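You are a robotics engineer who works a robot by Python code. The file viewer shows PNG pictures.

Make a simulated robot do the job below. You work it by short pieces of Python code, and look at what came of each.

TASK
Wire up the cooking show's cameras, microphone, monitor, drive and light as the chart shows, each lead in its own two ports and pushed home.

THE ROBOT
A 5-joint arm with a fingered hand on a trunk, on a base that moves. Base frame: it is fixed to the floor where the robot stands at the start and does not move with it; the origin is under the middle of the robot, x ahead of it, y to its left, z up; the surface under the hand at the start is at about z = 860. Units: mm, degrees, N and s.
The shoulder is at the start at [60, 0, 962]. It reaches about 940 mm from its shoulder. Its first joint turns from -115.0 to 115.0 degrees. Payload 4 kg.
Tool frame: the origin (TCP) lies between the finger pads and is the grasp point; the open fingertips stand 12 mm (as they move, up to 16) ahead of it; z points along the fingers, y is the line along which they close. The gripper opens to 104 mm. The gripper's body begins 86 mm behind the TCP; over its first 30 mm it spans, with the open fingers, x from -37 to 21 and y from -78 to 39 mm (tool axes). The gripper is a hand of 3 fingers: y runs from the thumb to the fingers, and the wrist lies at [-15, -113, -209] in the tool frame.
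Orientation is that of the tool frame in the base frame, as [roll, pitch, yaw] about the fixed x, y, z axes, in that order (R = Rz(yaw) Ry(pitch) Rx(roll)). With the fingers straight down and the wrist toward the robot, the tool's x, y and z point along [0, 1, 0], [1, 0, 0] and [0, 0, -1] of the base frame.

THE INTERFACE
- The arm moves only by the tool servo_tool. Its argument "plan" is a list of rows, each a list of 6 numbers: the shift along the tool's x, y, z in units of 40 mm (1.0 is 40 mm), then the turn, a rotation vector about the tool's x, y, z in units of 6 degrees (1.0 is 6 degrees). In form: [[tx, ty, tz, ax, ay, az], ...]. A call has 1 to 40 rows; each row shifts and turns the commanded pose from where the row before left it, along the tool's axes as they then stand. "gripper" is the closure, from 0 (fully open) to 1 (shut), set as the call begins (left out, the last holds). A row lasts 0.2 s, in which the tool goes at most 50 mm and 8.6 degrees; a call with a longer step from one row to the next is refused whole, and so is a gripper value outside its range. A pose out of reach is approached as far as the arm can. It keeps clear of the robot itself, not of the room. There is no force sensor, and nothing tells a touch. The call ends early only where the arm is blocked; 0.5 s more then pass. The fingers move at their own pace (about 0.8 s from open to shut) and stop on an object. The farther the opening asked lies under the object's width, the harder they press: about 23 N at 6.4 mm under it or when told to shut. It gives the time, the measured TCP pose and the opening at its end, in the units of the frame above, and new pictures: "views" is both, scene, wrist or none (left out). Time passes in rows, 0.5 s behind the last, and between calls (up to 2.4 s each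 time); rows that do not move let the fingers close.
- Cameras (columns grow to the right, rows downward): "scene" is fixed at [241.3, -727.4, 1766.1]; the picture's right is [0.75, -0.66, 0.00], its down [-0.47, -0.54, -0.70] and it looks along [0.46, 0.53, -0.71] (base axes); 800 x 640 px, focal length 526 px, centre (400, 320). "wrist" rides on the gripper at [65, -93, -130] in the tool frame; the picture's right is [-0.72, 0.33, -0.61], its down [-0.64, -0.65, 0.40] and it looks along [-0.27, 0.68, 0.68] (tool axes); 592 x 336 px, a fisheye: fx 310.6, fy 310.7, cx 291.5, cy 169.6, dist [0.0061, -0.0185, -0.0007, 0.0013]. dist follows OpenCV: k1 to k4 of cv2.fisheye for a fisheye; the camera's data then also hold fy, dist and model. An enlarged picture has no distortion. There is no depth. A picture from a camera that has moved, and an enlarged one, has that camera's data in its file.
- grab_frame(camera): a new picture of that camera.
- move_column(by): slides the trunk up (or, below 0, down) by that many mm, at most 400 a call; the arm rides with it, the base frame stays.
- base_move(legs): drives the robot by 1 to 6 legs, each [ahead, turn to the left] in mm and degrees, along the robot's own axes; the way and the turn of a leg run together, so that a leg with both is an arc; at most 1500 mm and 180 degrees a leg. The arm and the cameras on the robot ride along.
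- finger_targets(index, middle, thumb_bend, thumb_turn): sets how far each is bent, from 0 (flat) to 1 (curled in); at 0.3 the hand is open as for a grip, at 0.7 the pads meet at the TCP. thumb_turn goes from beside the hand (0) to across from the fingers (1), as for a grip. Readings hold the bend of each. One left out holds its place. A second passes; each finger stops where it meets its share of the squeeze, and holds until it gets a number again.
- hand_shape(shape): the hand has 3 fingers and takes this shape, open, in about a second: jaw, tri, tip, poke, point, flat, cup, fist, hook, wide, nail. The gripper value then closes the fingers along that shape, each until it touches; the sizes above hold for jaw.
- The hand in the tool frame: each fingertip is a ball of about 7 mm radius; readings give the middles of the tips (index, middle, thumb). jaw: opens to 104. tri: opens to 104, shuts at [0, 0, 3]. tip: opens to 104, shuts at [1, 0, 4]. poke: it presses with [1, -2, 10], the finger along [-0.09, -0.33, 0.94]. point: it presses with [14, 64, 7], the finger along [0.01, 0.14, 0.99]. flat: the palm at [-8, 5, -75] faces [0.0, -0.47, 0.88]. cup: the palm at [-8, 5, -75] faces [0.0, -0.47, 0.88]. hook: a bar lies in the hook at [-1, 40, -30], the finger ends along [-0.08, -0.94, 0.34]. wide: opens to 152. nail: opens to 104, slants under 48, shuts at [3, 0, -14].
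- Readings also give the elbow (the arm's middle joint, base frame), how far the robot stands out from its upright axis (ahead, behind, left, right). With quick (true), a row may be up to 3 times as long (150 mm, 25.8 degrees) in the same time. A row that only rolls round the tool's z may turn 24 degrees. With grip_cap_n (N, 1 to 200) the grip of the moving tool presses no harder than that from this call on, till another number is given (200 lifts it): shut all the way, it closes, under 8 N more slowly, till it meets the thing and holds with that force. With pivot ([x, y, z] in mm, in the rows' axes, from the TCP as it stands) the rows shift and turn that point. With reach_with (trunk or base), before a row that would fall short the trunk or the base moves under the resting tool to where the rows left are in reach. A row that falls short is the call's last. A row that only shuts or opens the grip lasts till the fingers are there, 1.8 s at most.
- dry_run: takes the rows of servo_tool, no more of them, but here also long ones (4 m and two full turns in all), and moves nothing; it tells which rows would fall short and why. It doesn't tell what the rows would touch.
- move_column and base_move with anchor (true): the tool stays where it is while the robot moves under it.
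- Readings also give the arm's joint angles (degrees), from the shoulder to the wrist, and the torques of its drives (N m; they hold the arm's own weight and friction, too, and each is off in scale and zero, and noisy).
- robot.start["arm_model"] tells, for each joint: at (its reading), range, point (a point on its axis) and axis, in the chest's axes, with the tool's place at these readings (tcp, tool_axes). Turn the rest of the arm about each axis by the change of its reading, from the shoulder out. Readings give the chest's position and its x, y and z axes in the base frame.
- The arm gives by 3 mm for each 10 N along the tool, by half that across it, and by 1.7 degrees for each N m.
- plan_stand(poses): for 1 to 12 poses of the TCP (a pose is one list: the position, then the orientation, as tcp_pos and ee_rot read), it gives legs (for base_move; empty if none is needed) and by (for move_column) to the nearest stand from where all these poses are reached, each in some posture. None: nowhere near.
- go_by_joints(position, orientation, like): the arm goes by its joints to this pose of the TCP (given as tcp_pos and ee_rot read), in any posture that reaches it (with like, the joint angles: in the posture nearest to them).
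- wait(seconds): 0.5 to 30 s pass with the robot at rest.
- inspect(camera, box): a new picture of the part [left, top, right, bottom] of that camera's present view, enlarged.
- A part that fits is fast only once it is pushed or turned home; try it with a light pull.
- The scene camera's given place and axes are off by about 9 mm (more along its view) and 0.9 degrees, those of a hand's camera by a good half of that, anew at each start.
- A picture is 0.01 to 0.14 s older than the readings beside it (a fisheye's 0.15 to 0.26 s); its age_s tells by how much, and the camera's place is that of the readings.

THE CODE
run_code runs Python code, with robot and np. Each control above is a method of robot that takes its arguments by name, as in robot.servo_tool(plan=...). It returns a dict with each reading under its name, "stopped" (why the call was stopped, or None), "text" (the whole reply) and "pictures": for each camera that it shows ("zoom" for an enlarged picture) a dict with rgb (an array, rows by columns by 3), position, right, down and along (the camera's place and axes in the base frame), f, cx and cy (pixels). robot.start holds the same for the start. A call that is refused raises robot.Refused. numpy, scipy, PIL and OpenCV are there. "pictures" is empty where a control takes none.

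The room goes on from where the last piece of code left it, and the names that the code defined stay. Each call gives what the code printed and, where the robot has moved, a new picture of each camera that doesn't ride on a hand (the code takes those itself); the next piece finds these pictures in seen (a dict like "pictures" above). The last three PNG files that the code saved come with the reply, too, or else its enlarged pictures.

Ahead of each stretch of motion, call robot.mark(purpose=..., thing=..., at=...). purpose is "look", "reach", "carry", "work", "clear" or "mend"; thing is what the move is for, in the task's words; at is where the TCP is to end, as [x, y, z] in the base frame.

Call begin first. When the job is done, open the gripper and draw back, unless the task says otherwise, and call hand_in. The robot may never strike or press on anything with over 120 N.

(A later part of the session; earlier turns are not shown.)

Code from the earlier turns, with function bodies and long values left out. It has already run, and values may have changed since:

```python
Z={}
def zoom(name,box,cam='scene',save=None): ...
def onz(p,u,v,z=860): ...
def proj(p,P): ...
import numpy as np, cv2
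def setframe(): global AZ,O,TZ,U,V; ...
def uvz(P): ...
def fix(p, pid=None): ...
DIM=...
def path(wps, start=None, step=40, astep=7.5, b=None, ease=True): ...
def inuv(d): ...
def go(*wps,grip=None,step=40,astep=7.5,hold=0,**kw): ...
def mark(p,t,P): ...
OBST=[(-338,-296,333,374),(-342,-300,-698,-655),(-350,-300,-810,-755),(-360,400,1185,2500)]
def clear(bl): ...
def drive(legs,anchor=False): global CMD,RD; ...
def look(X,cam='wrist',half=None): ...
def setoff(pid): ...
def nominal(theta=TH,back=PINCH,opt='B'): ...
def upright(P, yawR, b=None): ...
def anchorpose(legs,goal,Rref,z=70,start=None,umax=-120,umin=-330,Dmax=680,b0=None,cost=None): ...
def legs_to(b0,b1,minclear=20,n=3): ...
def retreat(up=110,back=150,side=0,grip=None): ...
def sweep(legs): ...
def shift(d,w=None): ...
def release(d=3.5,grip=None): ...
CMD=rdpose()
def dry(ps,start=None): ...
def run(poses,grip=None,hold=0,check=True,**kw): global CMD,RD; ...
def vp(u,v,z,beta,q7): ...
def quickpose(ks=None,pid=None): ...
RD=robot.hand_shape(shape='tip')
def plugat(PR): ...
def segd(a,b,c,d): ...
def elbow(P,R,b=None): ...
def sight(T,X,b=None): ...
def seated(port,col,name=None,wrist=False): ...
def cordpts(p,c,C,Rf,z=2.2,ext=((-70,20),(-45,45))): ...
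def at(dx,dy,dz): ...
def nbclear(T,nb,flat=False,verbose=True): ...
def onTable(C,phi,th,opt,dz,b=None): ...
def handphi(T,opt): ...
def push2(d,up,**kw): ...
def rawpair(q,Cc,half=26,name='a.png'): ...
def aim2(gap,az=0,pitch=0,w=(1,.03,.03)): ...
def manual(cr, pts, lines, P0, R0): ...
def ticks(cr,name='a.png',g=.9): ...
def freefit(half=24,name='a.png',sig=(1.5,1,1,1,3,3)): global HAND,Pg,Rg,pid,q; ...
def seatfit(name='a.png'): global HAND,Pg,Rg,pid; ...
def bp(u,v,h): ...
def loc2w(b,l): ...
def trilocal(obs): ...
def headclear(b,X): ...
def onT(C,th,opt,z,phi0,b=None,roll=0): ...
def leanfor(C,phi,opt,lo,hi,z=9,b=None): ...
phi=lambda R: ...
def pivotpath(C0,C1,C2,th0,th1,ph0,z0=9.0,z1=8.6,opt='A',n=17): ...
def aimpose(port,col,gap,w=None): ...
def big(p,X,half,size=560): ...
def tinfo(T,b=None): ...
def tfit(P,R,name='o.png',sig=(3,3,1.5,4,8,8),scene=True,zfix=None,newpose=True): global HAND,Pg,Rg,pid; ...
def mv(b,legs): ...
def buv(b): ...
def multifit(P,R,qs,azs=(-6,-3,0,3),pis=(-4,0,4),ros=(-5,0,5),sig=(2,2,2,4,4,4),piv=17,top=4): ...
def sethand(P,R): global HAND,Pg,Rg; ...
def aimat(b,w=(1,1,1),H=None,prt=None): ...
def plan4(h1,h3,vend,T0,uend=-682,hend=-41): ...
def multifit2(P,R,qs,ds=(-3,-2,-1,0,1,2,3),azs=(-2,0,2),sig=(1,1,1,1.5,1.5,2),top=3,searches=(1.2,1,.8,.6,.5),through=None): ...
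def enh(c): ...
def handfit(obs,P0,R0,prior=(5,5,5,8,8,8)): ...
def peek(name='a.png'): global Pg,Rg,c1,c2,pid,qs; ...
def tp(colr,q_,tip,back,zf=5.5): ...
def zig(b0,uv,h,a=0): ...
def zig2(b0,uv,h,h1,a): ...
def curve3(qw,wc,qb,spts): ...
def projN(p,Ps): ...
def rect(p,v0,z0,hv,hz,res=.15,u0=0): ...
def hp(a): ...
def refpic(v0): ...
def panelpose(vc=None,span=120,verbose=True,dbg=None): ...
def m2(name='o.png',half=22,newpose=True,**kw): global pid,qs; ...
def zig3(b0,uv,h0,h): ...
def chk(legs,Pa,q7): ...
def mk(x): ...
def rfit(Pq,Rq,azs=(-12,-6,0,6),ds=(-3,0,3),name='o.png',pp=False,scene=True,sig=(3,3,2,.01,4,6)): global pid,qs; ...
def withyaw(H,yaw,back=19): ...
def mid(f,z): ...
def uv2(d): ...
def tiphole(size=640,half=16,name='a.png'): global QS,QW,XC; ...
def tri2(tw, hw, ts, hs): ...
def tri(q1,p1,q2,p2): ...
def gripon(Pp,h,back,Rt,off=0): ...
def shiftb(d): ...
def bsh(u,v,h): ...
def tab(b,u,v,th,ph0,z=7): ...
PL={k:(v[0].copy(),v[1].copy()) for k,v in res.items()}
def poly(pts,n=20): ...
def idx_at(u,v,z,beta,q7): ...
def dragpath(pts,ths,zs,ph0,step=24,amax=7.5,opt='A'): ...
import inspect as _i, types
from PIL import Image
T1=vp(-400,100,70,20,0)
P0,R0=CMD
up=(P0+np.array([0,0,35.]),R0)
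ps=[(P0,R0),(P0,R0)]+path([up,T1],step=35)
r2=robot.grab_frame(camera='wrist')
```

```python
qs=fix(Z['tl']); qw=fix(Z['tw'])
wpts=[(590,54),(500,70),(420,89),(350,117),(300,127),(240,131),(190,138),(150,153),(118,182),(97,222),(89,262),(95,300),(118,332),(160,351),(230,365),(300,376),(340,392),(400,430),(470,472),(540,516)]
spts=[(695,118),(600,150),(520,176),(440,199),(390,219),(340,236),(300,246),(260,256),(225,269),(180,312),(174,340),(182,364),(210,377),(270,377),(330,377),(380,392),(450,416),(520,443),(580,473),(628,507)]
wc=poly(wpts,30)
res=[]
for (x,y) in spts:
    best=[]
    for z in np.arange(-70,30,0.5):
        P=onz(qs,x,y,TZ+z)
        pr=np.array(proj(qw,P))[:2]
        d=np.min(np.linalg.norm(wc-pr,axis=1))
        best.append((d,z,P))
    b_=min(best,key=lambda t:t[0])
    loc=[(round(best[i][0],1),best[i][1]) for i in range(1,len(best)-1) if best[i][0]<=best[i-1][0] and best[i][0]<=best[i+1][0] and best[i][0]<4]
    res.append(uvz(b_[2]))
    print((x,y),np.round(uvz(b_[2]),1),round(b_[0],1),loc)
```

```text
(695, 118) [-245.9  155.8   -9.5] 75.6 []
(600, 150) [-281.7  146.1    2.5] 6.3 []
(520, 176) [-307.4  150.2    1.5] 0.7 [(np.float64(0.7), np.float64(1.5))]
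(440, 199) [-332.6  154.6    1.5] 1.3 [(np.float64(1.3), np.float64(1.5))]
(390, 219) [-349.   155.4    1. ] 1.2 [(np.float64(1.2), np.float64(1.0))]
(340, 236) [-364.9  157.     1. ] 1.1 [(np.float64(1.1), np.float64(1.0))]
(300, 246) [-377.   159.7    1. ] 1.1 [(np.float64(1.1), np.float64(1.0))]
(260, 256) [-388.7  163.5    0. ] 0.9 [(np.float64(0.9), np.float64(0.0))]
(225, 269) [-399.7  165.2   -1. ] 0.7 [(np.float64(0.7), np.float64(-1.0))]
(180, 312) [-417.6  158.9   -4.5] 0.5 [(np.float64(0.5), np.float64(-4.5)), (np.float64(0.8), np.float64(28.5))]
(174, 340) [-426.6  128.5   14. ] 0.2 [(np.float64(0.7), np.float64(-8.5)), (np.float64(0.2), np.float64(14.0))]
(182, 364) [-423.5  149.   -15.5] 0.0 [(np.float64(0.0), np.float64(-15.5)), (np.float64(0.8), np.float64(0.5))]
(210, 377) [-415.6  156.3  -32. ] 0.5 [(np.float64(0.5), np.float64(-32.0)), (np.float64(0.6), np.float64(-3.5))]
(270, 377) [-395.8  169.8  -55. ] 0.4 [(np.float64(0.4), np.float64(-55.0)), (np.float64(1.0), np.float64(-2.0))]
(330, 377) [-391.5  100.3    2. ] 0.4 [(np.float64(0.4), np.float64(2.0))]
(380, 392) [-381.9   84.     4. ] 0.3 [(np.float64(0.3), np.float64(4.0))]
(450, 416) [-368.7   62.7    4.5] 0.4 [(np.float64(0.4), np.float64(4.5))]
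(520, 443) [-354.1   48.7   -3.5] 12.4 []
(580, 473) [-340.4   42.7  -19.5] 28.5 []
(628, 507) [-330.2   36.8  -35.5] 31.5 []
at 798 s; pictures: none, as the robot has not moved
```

```python
def showT(T): print(tinfo(T),'z',np.round(inuv(T[1][:,2]),2),'y',np.round(inuv(T[1][:,1]),2),'x',np.round(inuv(T[1][:,0]),2))
for q7 in (30,40,-30): showT(vp(-421,147,-15,27,q7))
for a in [(-400,130,60,25,30),(-360,95,140,25,22),(-320,50,200,25,15),(-300,0,245,25,10),(-270,-250,265,30,-20),(-200,-500,265,45,-40),(-140,-630,240,50,-45),(-140,-630,240,60,-45),(-140,-630,240,70,-45),(-150,-630,215,60,-45),(-200,-640,170,50,-50),(-270,-640,90,40,-50),(-330,-640,25,30,-52),(-330,-640,25,10,-52)]:
    showT(vp(*a))
```

```text
tcp [-421.  147.  -15.] D 300 ok True q [ 22.  18. 141.  -7.  30.] beta 27 cam [-484.  172.  144.] z [-0.24  0.21 -0.95] y [ 0.97  0.11 -0.22] x [-0.06  0.97  0.23]
tcp [-421.  147.  -15.] D 295 ok True q [ 23.  18. 142.  -8.  40.] beta 27 cam [-474.  170.  148.] z [-0.24  0.31 -0.92] y [ 0.97 -0.04 -0.26] x [0.11 0.95 0.29]
tcp [-421.  147.  -15.] D 315 ok True q [ 17.  19. 139.  -4. -30.] beta 27 cam [-534.  136.  115.] z [ 0.09 -0.3  -0.95] y [ 0.49  0.84 -0.22] x [-0.87  0.44 -0.23]
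tcp [-400.  130.   60.] D 323 ok True q [ 26.   7. 137.  11.  30.] beta 25 cam [-457.  161.  220.] z [-0.26  0.21 -0.94] y [ 0.97  0.04 -0.25] x [0.01 0.98 0.21]
tcp [-360.   95.  140.] D 371 ok True q [ 32.   0. 128.  27.  22.] beta 25 cam [-421.  134.  297.] z [-0.24  0.15 -0.96] y [ 0.97  0.04 -0.23] x [-0.01  0.99  0.16]
tcp [-320.   50.  200.] D 421 ok True q [ 39.  -1. 118.  38.  15.] beta 25 cam [-383.   97.  354.] z [-0.22  0.11 -0.97] y [ 0.98  0.02 -0.22] x [0.   0.99 0.11]
tcp [-300.    0.  245.] D 454 ok True q [ 46.  -2. 111.  45.  10.] beta 25 cam [-362.   55.  397.] z [-0.21  0.08 -0.97] y [ 0.98 -0.02 -0.21] x [0.03 1.   0.07]
tcp [-270. -250.  265.] D 497 ok True q [ 73.   5. 102.  44. -20.] beta 30 cam [-339. -159.  395.] z [-0.16 -0.16 -0.97] y [ 0.99 -0.08 -0.15] x [ 0.05  0.98 -0.17]
tcp [-200. -500.  265.] D 596 ok True q [ 90.  28.  75.  32. -40.] beta 45 cam [-281. -374.  351.] z [-0.04 -0.45 -0.89] y [ 0.99 -0.11  0.01] x [ 0.1   0.88 -0.45]
tcp [-140. -630.  240.] D 689 ok True q [ 94.  57.  31.  42. -45.] beta 50 cam [-220. -494.  311.] z [-0.03 -0.54 -0.84] y [ 0.99 -0.13  0.05] x [ 0.13  0.83 -0.54]
tcp [-140. -630.  240.] D 653 ok True q [ 94.  47.  54.  19. -45.] beta 60 cam [-228. -488.  283.] z [ 0.07 -0.64 -0.77] y [ 0.98 -0.11  0.19] x [ 0.21  0.76 -0.61]
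tcp [-140. -630.  240.] D 622 ok True q [ 94.  43.  66.   1. -45.] beta 70 cam [-232. -484.  255.] z [ 0.17 -0.72 -0.67] y [ 0.94 -0.08  0.32] x [ 0.29  0.69 -0.66]
tcp [-150. -630.  215.] D 640 ok True q [ 95.  46.  60.  14. -45.] beta 60 cam [-237. -487.  258.] z [ 0.07 -0.64 -0.77] y [ 0.97 -0.12  0.19] x [ 0.21  0.76 -0.61]
tcp [-200. -640.  170.] D 635 ok True q [ 98.  47.  61.  22. -50.] beta 50 cam [-277. -501.  237.] z [-0.07 -0.58 -0.81] y [ 0.99 -0.13  0.01] x [ 0.11  0.8  -0.59]
tcp [-270. -640.   90.] D 613 ok True q [102.  47.  69.  23. -50.] beta 40 cam [-328. -507.  183.] z [-0.21 -0.47 -0.86] y [ 0.97 -0.19 -0.13] x [ 0.1   0.86 -0.49]
tcp [-330. -640.   25.] D 608 ok True q [105.  51.  71.  28. -52.] beta 30 cam [-371. -518.  140.] z [-0.33 -0.35 -0.88] y [ 0.94 -0.19 -0.28] x [ 0.07  0.92 -0.39]
tcp [-330. -640.   25.] D 690 ok True q [105.  71.  30.  70. -52.] beta 10 cam [-342. -555.  175.] z [-0.51 -0.11 -0.85] y [ 0.86 -0.09 -0.51] x [ 0.02  0.99 -0.14]
at 798 s; pictures: none, as the robot has not moved
```

```python
T=vp(-421,147,-15,27,40)
mark('reach','teal lead (its bend)',T[0])
go(vp(-420,146,28,26,38),T,step=25,hold=1)
run([CMD]*4,grip=1.0,grip_cap_n=10)
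zoom('tl',[210,270,310,350])
r2=robot.grab_frame(camera='wrist')
Image.fromarray(Z['tl']['rgb']).save('/tmp/a.png')
Image.fromarray(r2['pictures']['wrist']['rgb']).resize((1184,672)).save('/tmp/w.png')
```

```text
t 800.0 tcp uvz [-420.75  148.55  -12.63] err [0.25 1.55 2.37] [ 0.05 -0.02  0.08] late [1.24 1.53 0.53] w 41.8 
t 803.1 tcp uvz [-420.66  148.41  -12.63] err [0.34 1.41 2.37] [ 0.03 -0.01  0.09] late [1.32 1.5  0.53] w 0.2
at 803 s; pictures: scene, tl.png, a.png, w.png
```

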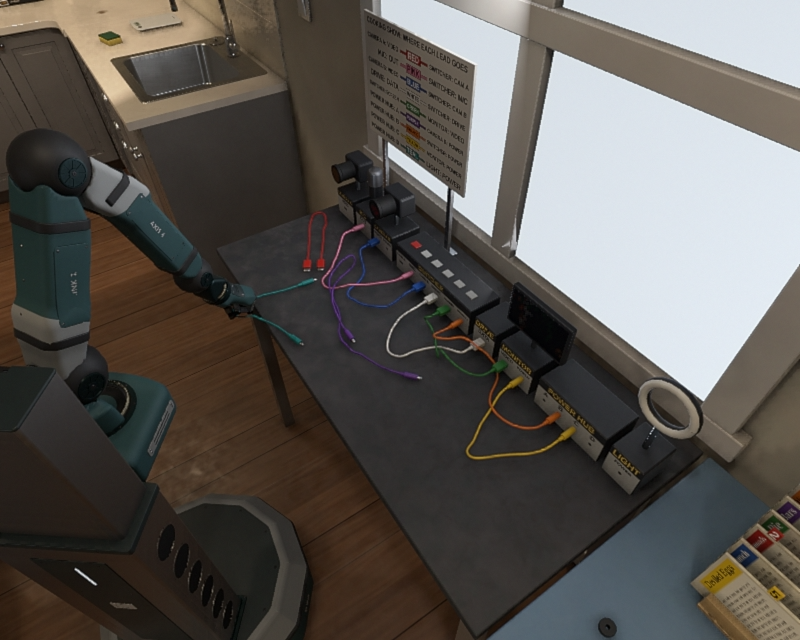

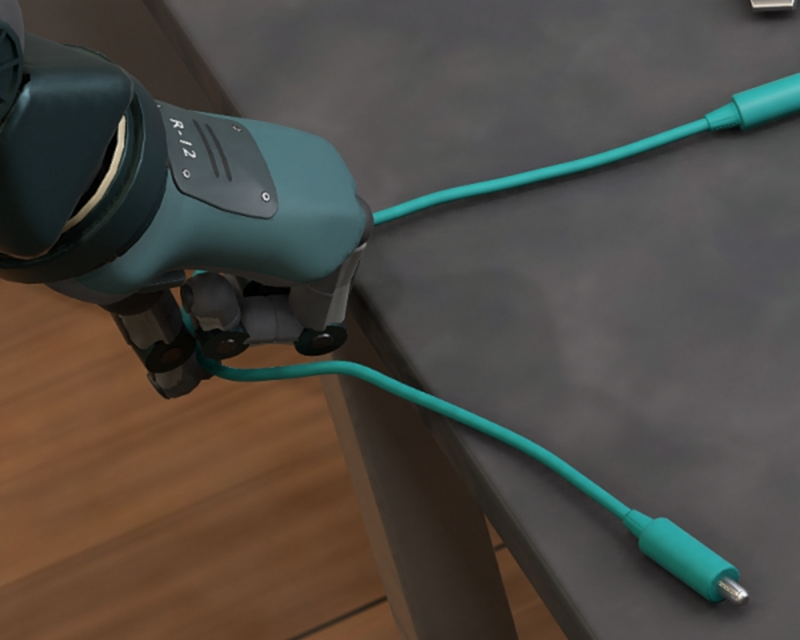

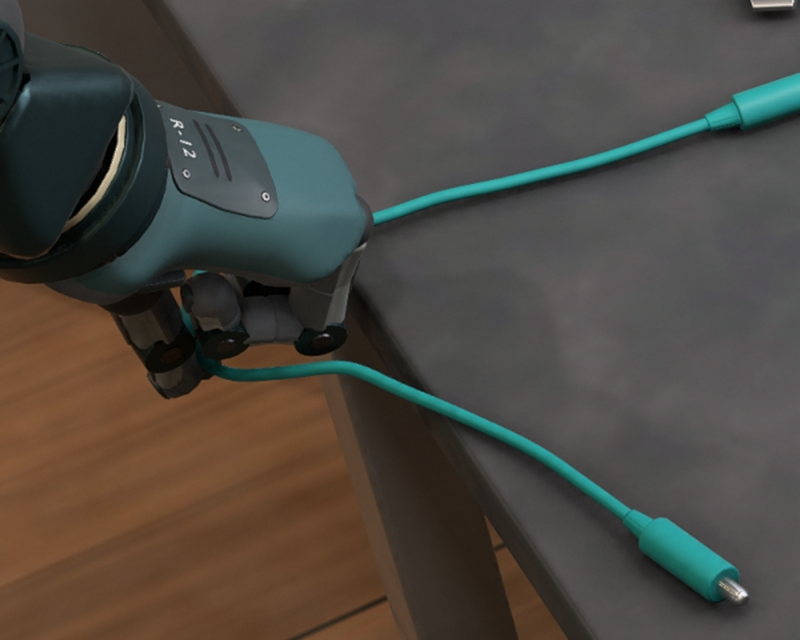

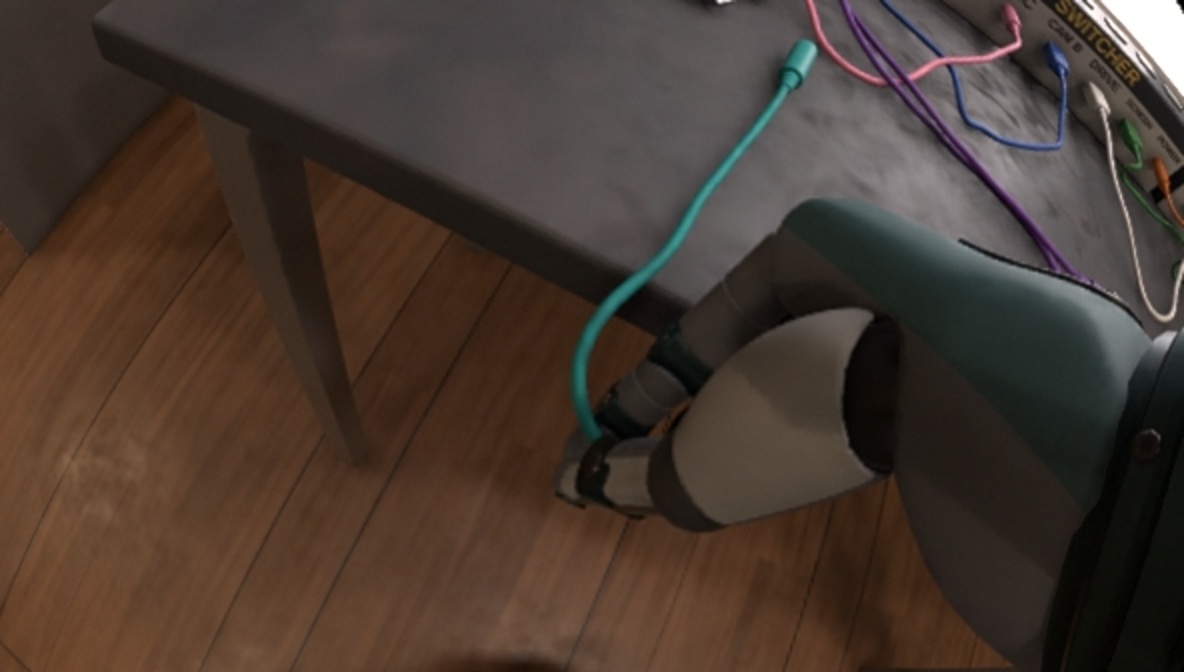

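```python
W=[vp(*a) for a in [(-405,133,55,25,34),(-365,97,140,25,25),(-325,55,205,25,16),(-300,-10,255,25,8),(-270,-250,275,30,-20),(-205,-500,275,44,-40),(-150,-635,255,52,-46)]]
mark('carry','teal lead',W[-1][0])
ps=path(W,step=32)
print(len(ps),dry(ps))
run(ps,hold=2)
zoom('tl',[480,300,720,540])
r2=robot.grab_frame(camera='wrist')
Image.fromarray(Z['tl']['rgb']).save('/tmp/a.png')
Image.fromarray(r2['pictures']['wrist']['rgb']).resize((1184,672)).save('/tmp/w.png')
```

```text
33 every row is in reach
t 810.6 tcp uvz [-147.36 -633.16  255.24] err [2.64 1.84 0.24] [0.09 0.02 0.11] late [2.67 0.72 0.7 ] w 0.2
at 811 s; pictures: scene, tl.png, a.png, w.png
```

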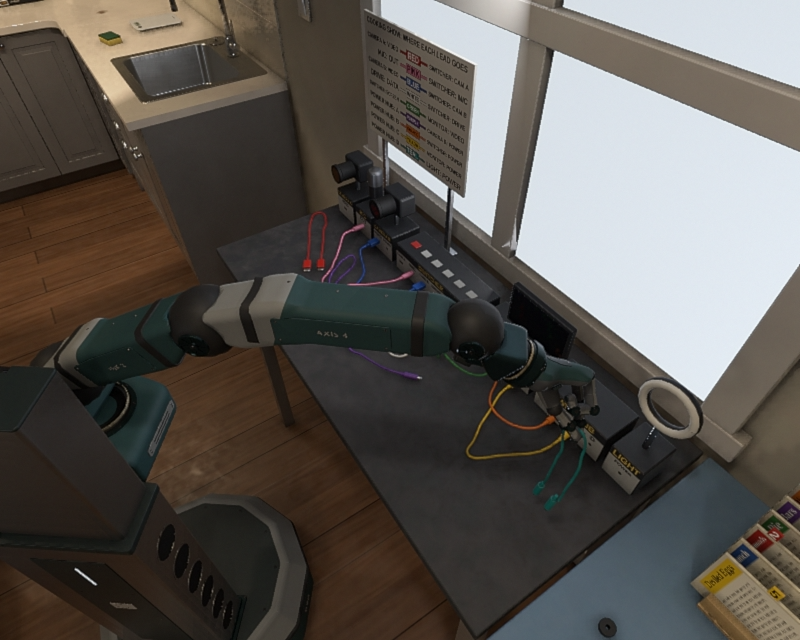

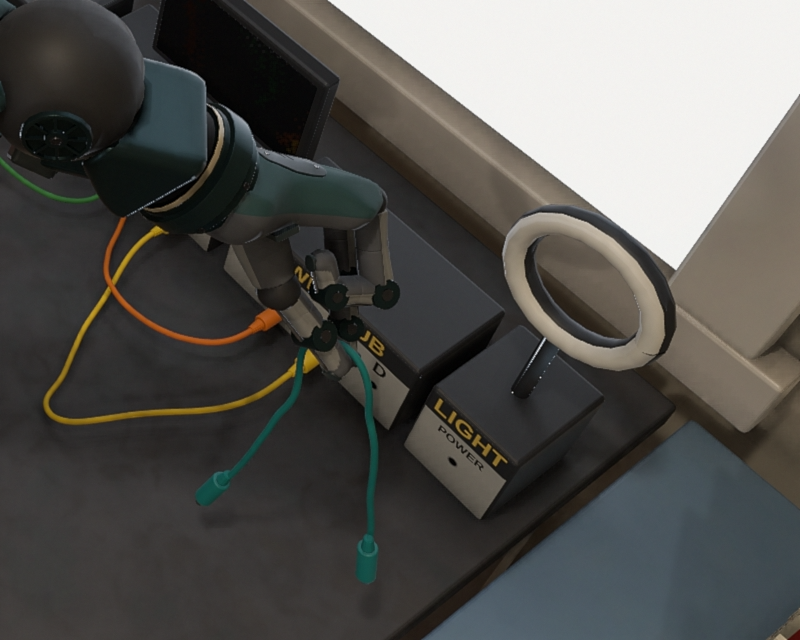

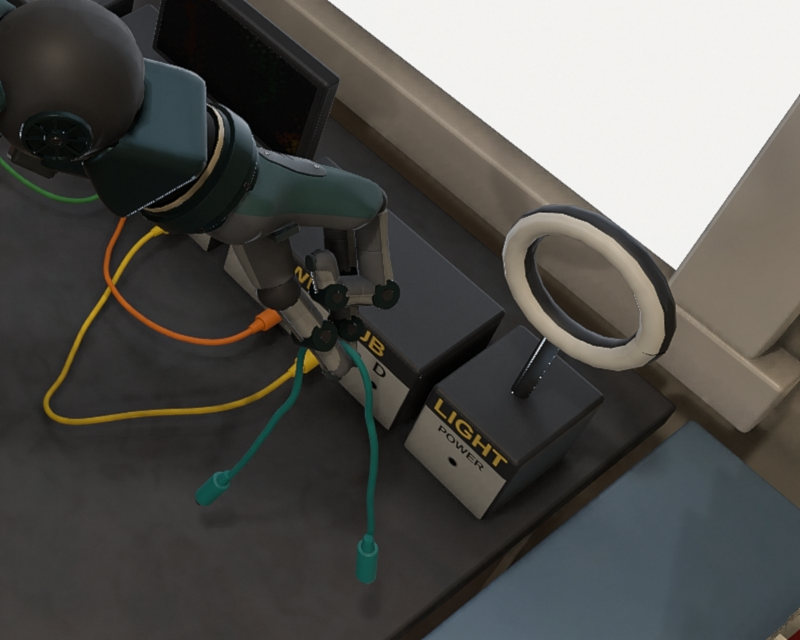

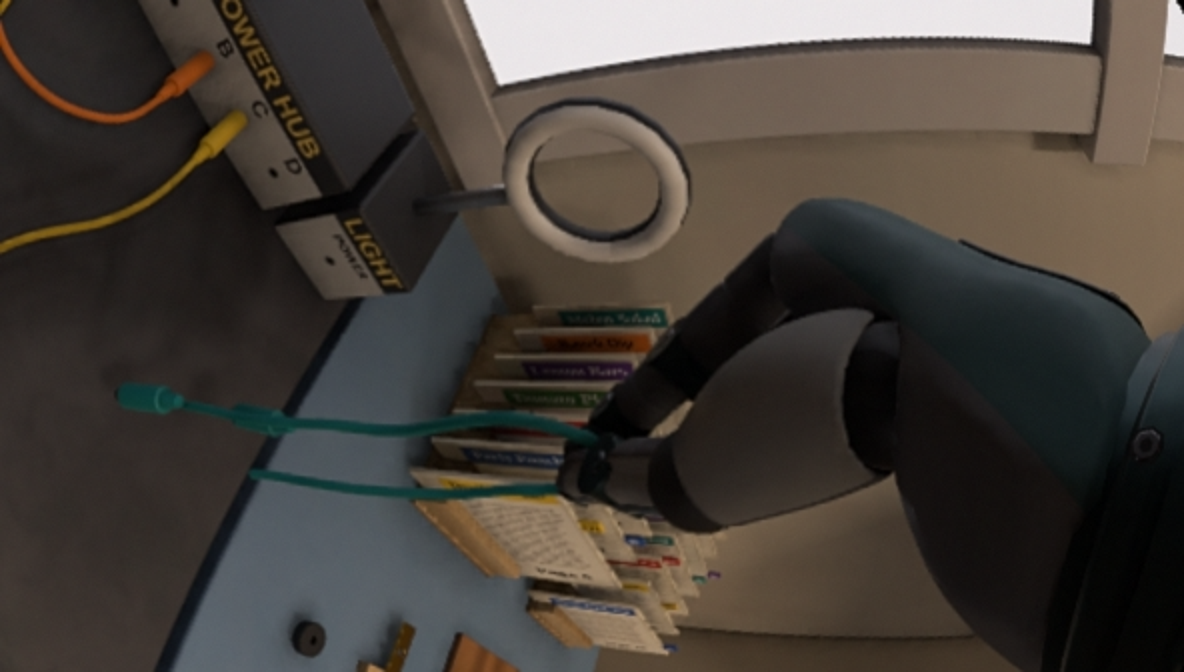

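```python
zoom('tl',[510,440,610,540])
zoom('tw',[20,130,200,310],cam='wrist')
Image.fromarray(Z['tl']['rgb']).save('/tmp/a.png')
Image.fromarray(Z['tw']['rgb']).save('/tmp/b.png')
```

```text
at 814 s; pictures: tw.png, a.png, b.png
```

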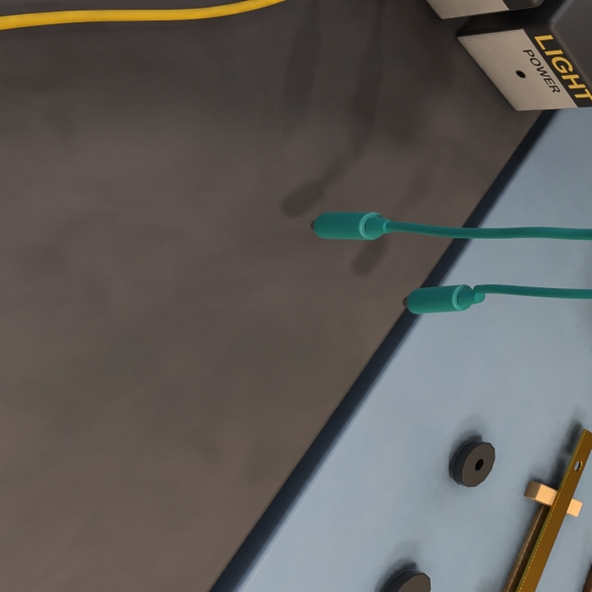

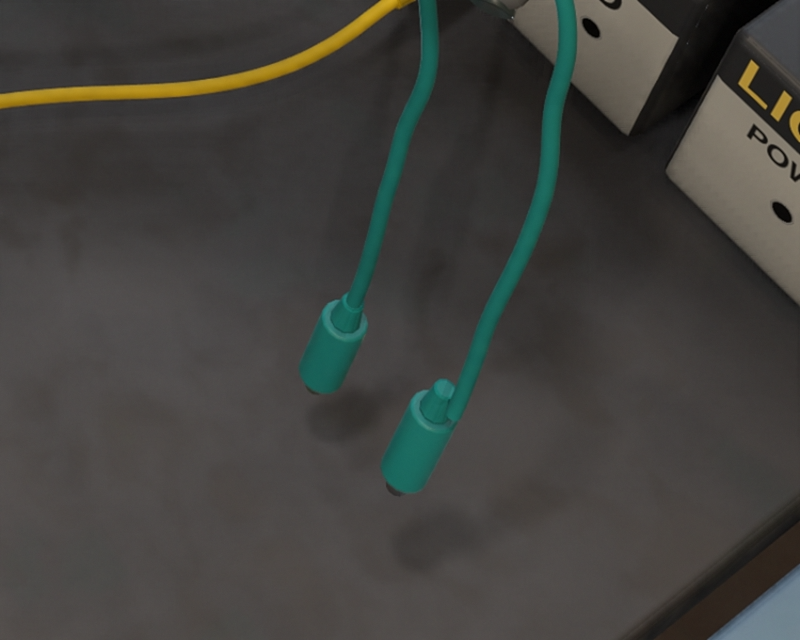

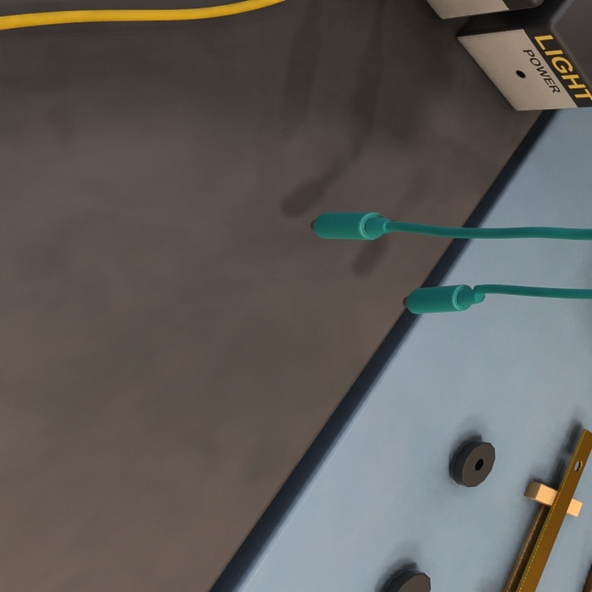

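```python
qs=fix(Z['tl']); qw=fix(Z['tw'])
print(uvz(tri(qs,(313,390),qw,(313,226))), uvz(tri(qs,(393,491),qw,(405,302))))
print(uvz(tri(qs,(347,318),qw,(372,226))), uvz(tri(qs,(434,410),qw,(463,298))))
for a in [(-150,-622,215,52,-46),(-175,-622,190,50,-47),(-215,-622,160,46,-48),(-265,-622,110,40,-49),(-305,-622,60,32,-50),(-325,-622,28,25,-48),(-325,-622,28,15,-40),(-325,-622,28,10,-20),(-325,-622,28,20,0)]:
    showT(vp(*a))
```

```text
[-146.7  -632.09   31.43] [-162.72 -670.47   63.99]
[-144.93 -631.71   70.69] [-157.93 -668.21  100.2 ]
tcp [-150. -622.  215.] D 662 ok True q [ 94.  50.  49.  29. -46.] beta 52 cam [-233. -485.  280.] z [-0.01 -0.57 -0.82] y [ 0.99 -0.12  0.07] x [ 0.13  0.81 -0.57]
tcp [-175. -622.  190.] D 645 ok True q [ 96.  47.  57.  26. -47.] beta 50 cam [-254. -485.  259.] z [-0.05 -0.56 -0.83] y [ 0.99 -0.13  0.03] x [ 0.12  0.82 -0.56]
tcp [-215. -622.  160.] D 625 ok True q [ 98.  44.  65.  25. -48.] beta 46 cam [-287. -486.  239.] z [-0.11 -0.52 -0.84] y [ 0.99 -0.15 -0.03] x [ 0.11  0.84 -0.53]
tcp [-265. -622.  110.] D 605 ok True q [100.  44.  72.  24. -49.] beta 40 cam [-325. -490.  203.] z [-0.19 -0.46 -0.87] y [ 0.98 -0.18 -0.12] x [ 0.1   0.87 -0.49]
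tcp [-305. -622.   60.] D 604 ok True q [103.  47.  72.  29. -50.] beta 32 cam [-351. -498.  171.] z [-0.29 -0.37 -0.88] y [ 0.95 -0.19 -0.24] x [ 0.08  0.91 -0.41]
tcp [-325. -622.   28.] D 618 ok True q [104.  52.  68.  36. -48.] beta 25 cam [-357. -509.  154.] z [-0.37 -0.26 -0.89] y [ 0.92 -0.21 -0.32] x [ 0.1   0.94 -0.31]
tcp [-325. -622.   28.] D 661 ok True q [105.  60.  50.  55. -40.] beta 15 cam [-333. -529.  173.] z [-0.45 -0.05 -0.89] y [ 0.86 -0.27 -0.42] x [ 0.22  0.96 -0.17]
tcp [-325. -622.   28.] D 683 ok True q [106.  67.  36.  67. -20.] beta 10 cam [-304. -548.  183.] z [-0.42  0.21 -0.88] y [ 0.73 -0.51 -0.46] x [ 0.55  0.83 -0.06]
tcp [-325. -622.   28.] D 639 ok True q [107.  55.  60.  45.   0.] beta 20 cam [-304. -543.  180.] z [-0.17  0.24 -0.96] y [ 0.56 -0.78 -0.29] x [0.81 0.59 0.  ]
at 814 s; pictures: none, as the robot has not moved
```

```python
W=[vp(*a) for a in [(-146,-614,226,52,-46),(-165,-612,203,50,-47),(-200,-612,172,47,-48),(-250,-612,130,42,-49),(-305,-612,78,36,-50),(-342,-612,32,32,-50)]]
mark('carry','teal lead',W[-1][0])
ps=path(W[:1],step=8)+path(W[1:],start=W[0],step=18)
print(len(ps),dry(ps))
run(ps,hold=1)
zoom('tl',[430,420,630,600])
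r2=robot.grab_frame(camera='wrist')
Image.fromarray(Z['tl']['rgb']).save('/tmp/a.png')
Image.fromarray(r2['pictures']['wrist']['rgb']).resize((1184,672)).save('/tmp/w.png')
```

```text
23 every row is in reach
t 819.5 tcp uvz [-341.15 -613.93   31.55] err [ 0.85 -1.93 -0.45] [-0.01  0.23  0.07] late [ 0.97 -0.69 -1.19] w 0.2
at 819 s; pictures: scene, tl.png, a.png, w.png
```

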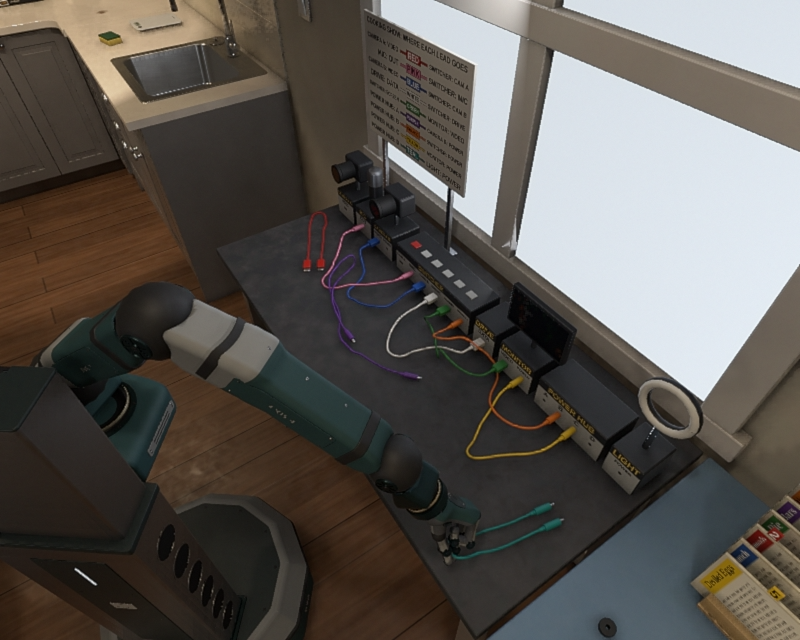

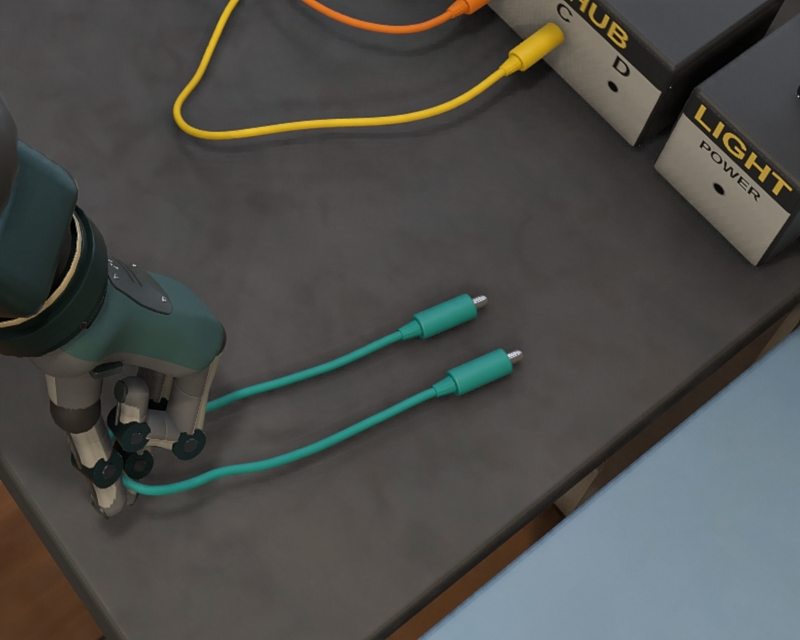

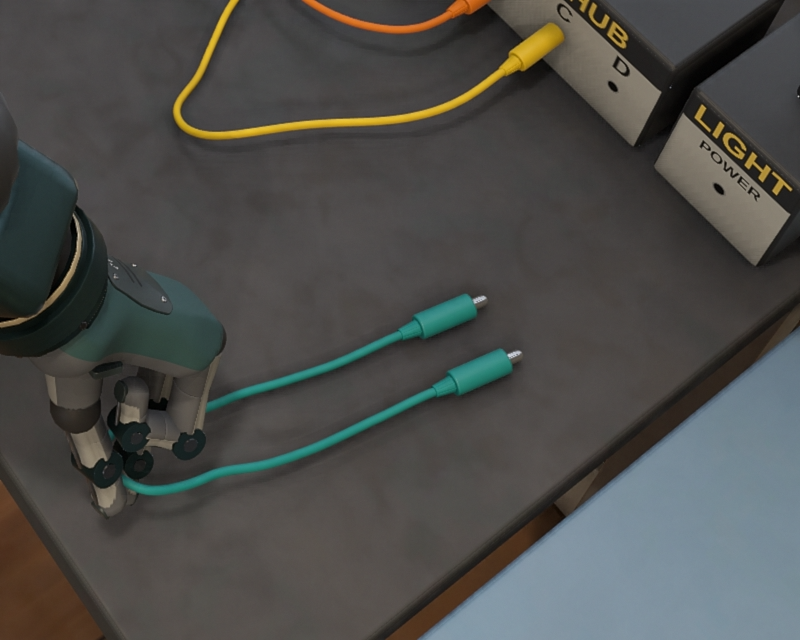

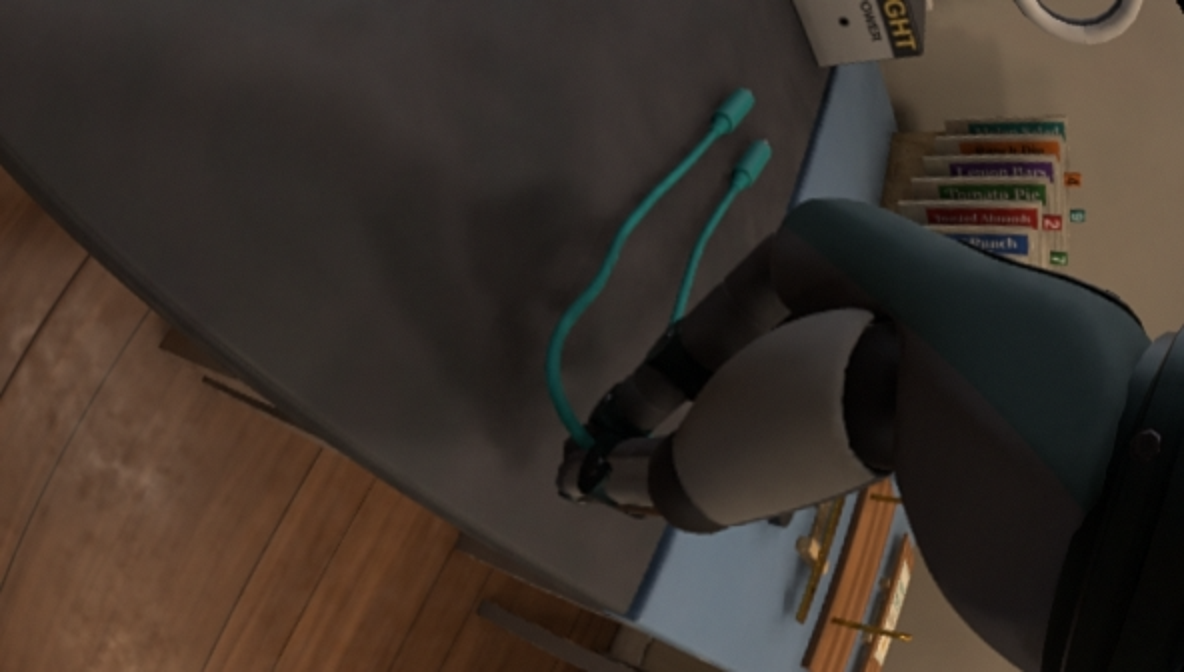

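```python
T=vp(-335,-590,95,32,-45)
mark('clear','teal lead',T[0])
ps=[CMD]*3+path([vp(-340,-610,60,32,-50),T],step=25)
run(ps,grip=0.6,hold=0)
zoom('tl',[430,420,630,600])
r2=robot.grab_frame(camera='wrist')
Image.fromarray(Z['tl']['rgb']).save('/tmp/a.png')
Image.fromarray(r2['pictures']['wrist']['rgb']).resize((1184,672)).save('/tmp/w.png')
zoom('rd',[280,195,360,285]); Image.fromarray(Z['rd']['rgb']).save('/tmp/b.png')
```

```text
t 822.4 tcp uvz [-333.03 -589.33   96.15] err [1.97 0.67 1.15] [ 0.06 -0.25 -0.11] late [ 0.81 -0.49  1.31] w 39.1
at 822 s; pictures: scene, w.png, rd.png, b.png
```

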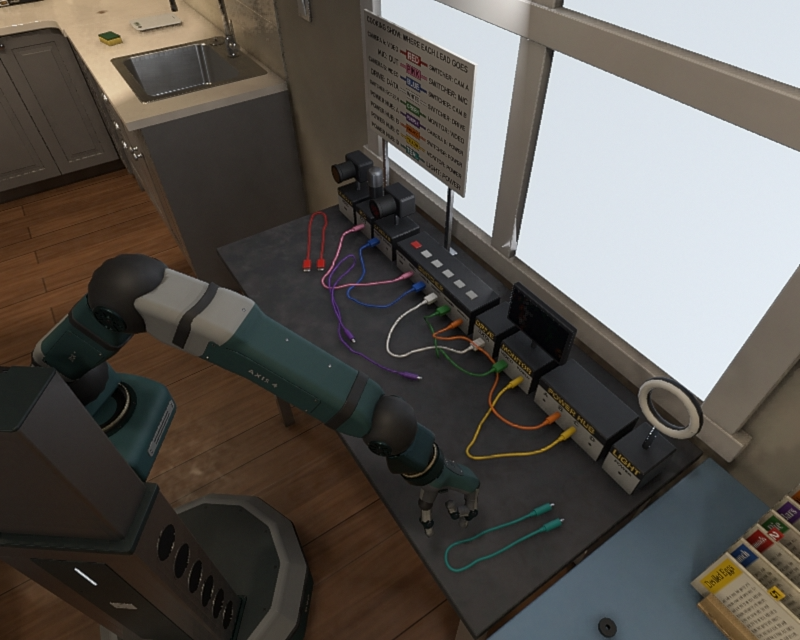

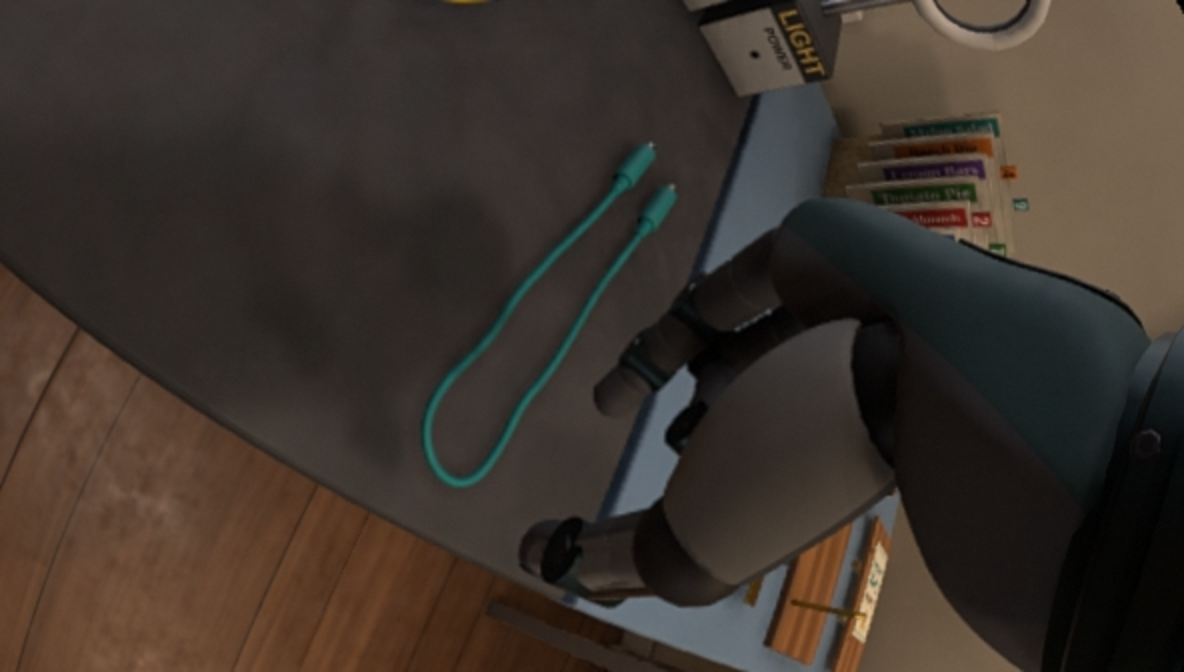

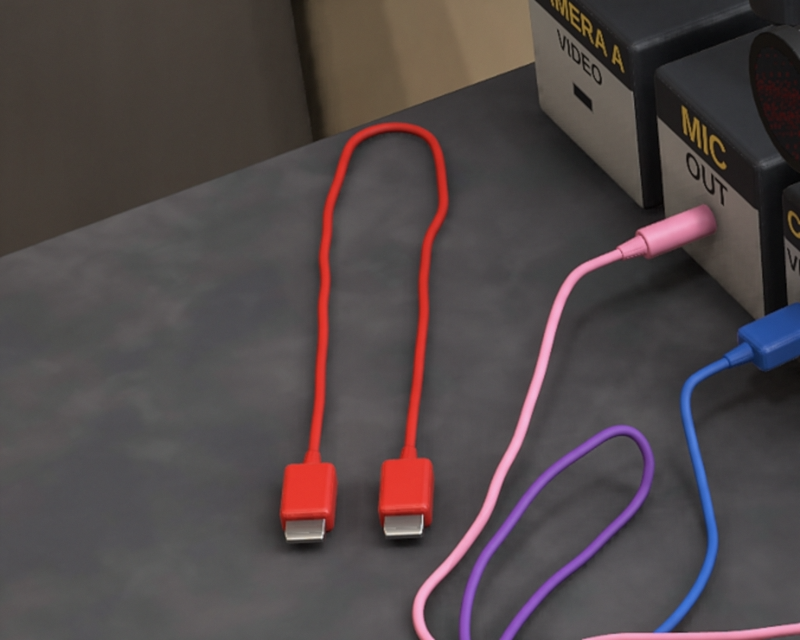

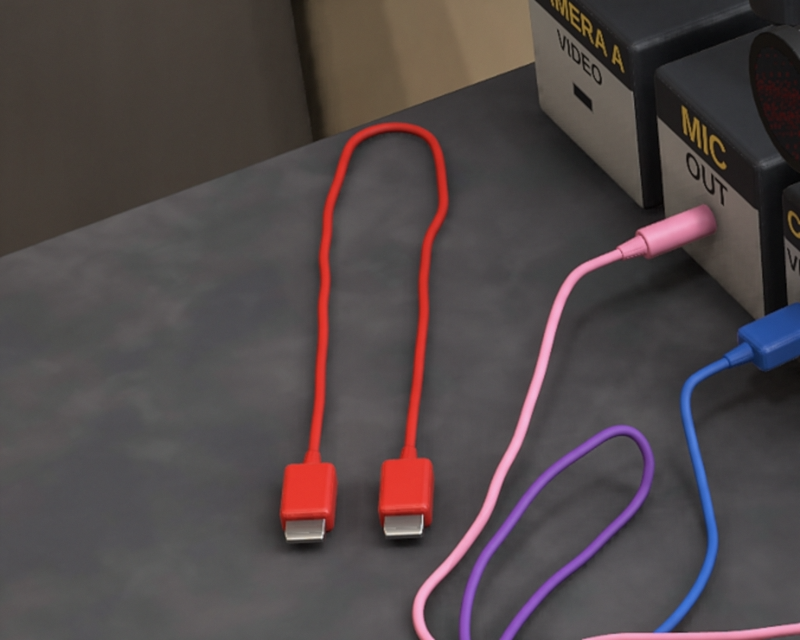

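```python
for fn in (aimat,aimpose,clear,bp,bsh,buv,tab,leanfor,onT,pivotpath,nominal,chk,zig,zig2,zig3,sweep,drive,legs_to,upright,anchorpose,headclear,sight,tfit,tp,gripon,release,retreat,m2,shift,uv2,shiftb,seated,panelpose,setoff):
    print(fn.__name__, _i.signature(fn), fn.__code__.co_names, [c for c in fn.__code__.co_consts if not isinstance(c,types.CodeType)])
print(OBST)
print(PL.keys()); print(DIM)
```

```text
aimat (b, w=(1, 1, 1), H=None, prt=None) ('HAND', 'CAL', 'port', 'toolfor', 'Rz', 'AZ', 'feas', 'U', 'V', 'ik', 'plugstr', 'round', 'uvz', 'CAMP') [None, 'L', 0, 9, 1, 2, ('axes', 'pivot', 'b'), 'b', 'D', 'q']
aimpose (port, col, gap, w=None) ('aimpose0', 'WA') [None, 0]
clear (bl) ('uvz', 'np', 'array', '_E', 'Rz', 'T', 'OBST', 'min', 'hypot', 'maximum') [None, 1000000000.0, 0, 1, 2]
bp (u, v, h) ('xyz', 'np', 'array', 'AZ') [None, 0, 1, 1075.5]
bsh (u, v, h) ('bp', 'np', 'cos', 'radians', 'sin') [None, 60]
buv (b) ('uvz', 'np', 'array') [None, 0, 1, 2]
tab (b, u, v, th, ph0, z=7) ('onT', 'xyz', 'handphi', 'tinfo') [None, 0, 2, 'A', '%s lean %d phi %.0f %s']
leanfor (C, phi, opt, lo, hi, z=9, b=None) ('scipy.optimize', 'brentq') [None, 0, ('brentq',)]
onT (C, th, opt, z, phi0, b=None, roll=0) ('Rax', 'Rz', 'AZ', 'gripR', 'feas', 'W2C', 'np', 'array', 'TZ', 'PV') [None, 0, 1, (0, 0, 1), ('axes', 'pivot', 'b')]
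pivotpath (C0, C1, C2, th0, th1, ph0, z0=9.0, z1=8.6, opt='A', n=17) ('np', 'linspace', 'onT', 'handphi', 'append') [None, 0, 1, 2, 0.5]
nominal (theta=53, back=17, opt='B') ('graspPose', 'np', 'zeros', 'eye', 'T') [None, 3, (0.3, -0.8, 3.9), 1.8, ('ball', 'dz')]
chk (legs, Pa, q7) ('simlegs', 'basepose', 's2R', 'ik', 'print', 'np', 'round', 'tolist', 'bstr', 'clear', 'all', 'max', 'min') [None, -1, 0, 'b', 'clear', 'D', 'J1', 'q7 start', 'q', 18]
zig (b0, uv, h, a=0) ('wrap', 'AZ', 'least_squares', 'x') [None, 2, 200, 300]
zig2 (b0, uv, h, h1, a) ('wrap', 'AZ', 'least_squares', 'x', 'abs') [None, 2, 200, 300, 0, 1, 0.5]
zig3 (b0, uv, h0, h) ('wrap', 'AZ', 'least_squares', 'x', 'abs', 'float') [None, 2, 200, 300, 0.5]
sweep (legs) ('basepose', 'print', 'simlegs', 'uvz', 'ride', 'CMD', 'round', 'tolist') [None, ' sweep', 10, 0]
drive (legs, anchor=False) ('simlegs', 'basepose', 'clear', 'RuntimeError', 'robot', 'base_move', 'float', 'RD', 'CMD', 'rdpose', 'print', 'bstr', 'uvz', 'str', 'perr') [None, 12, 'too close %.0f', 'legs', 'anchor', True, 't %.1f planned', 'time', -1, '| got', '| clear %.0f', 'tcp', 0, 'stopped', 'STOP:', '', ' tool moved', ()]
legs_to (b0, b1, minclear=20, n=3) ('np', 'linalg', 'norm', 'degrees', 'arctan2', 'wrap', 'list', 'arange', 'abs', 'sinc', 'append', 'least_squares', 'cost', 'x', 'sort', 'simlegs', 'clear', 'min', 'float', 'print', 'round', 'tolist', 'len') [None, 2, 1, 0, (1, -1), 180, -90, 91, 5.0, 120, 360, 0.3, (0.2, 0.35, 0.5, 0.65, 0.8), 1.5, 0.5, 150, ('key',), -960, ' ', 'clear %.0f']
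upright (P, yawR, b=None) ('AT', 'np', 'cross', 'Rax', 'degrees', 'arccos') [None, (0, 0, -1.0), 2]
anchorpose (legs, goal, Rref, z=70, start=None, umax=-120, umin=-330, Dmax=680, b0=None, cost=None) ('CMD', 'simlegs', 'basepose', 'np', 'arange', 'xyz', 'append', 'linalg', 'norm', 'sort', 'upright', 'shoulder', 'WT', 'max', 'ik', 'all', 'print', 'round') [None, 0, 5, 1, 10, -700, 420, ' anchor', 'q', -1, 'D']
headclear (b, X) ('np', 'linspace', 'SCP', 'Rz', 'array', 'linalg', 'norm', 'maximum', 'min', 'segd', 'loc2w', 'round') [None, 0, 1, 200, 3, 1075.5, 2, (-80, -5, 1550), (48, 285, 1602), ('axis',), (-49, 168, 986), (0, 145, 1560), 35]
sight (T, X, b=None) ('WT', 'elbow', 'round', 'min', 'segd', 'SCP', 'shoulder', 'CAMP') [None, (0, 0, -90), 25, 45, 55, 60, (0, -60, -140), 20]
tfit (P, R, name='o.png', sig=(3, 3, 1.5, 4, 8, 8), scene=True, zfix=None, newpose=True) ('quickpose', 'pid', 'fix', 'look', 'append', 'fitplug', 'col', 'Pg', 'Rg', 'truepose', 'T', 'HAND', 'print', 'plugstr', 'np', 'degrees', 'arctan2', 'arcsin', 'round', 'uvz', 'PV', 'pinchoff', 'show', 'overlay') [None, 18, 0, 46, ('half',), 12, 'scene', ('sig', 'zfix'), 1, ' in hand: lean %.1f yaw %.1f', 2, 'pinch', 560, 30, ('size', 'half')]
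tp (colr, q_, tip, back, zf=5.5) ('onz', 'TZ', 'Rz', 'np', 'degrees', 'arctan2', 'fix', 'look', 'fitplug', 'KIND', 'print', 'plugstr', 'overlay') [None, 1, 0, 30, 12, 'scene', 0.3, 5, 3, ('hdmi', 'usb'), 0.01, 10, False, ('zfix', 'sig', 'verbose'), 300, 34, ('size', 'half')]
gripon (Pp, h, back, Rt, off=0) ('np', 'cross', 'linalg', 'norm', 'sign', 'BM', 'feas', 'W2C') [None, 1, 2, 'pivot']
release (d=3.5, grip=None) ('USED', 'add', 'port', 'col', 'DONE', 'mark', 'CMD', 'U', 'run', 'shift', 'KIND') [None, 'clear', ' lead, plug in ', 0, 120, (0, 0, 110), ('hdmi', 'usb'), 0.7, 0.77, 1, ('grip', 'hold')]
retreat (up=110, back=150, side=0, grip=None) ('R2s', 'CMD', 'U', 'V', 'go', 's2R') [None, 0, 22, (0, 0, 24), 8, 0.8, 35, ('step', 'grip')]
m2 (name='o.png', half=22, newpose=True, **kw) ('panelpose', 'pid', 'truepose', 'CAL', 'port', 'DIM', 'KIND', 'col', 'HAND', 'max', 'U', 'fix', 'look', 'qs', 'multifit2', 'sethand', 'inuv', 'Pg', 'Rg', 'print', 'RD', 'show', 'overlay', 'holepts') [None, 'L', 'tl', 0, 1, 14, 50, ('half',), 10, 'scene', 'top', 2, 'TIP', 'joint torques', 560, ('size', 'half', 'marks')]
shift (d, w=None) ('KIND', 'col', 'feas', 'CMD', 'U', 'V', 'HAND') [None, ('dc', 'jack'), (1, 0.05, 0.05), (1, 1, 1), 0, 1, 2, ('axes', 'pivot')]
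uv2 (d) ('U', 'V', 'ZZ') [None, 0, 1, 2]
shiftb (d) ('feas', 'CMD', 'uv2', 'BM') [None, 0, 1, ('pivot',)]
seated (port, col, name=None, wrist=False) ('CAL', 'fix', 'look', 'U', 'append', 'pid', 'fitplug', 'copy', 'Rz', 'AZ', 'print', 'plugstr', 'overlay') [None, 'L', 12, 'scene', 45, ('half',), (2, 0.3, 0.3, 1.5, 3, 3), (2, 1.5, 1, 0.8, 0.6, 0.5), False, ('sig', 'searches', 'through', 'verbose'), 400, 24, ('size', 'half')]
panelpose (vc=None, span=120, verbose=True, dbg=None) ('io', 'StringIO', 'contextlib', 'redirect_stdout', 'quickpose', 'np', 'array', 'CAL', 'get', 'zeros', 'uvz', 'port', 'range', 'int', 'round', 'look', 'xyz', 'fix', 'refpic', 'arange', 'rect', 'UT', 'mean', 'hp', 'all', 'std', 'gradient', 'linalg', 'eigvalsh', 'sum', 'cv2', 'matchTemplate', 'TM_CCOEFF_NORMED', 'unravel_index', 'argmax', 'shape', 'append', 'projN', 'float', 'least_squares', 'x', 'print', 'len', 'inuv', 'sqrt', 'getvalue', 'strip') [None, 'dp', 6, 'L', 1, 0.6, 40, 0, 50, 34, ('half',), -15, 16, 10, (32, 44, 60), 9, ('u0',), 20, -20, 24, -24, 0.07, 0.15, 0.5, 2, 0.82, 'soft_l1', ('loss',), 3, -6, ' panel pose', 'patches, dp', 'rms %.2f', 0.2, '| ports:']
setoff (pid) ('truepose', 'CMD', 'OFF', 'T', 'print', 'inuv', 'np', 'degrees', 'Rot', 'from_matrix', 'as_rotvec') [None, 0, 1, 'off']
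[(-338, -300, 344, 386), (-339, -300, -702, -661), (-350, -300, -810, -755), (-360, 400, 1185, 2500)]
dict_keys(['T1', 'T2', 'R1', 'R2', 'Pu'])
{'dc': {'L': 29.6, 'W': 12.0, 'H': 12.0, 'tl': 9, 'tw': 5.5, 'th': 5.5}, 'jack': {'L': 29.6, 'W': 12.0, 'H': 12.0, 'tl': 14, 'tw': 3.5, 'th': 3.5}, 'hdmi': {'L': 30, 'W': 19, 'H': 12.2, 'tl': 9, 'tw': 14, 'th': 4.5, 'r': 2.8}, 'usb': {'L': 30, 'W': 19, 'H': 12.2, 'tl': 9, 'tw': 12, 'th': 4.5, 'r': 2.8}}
at 822 s; pictures: none, as the robot has not moved
```

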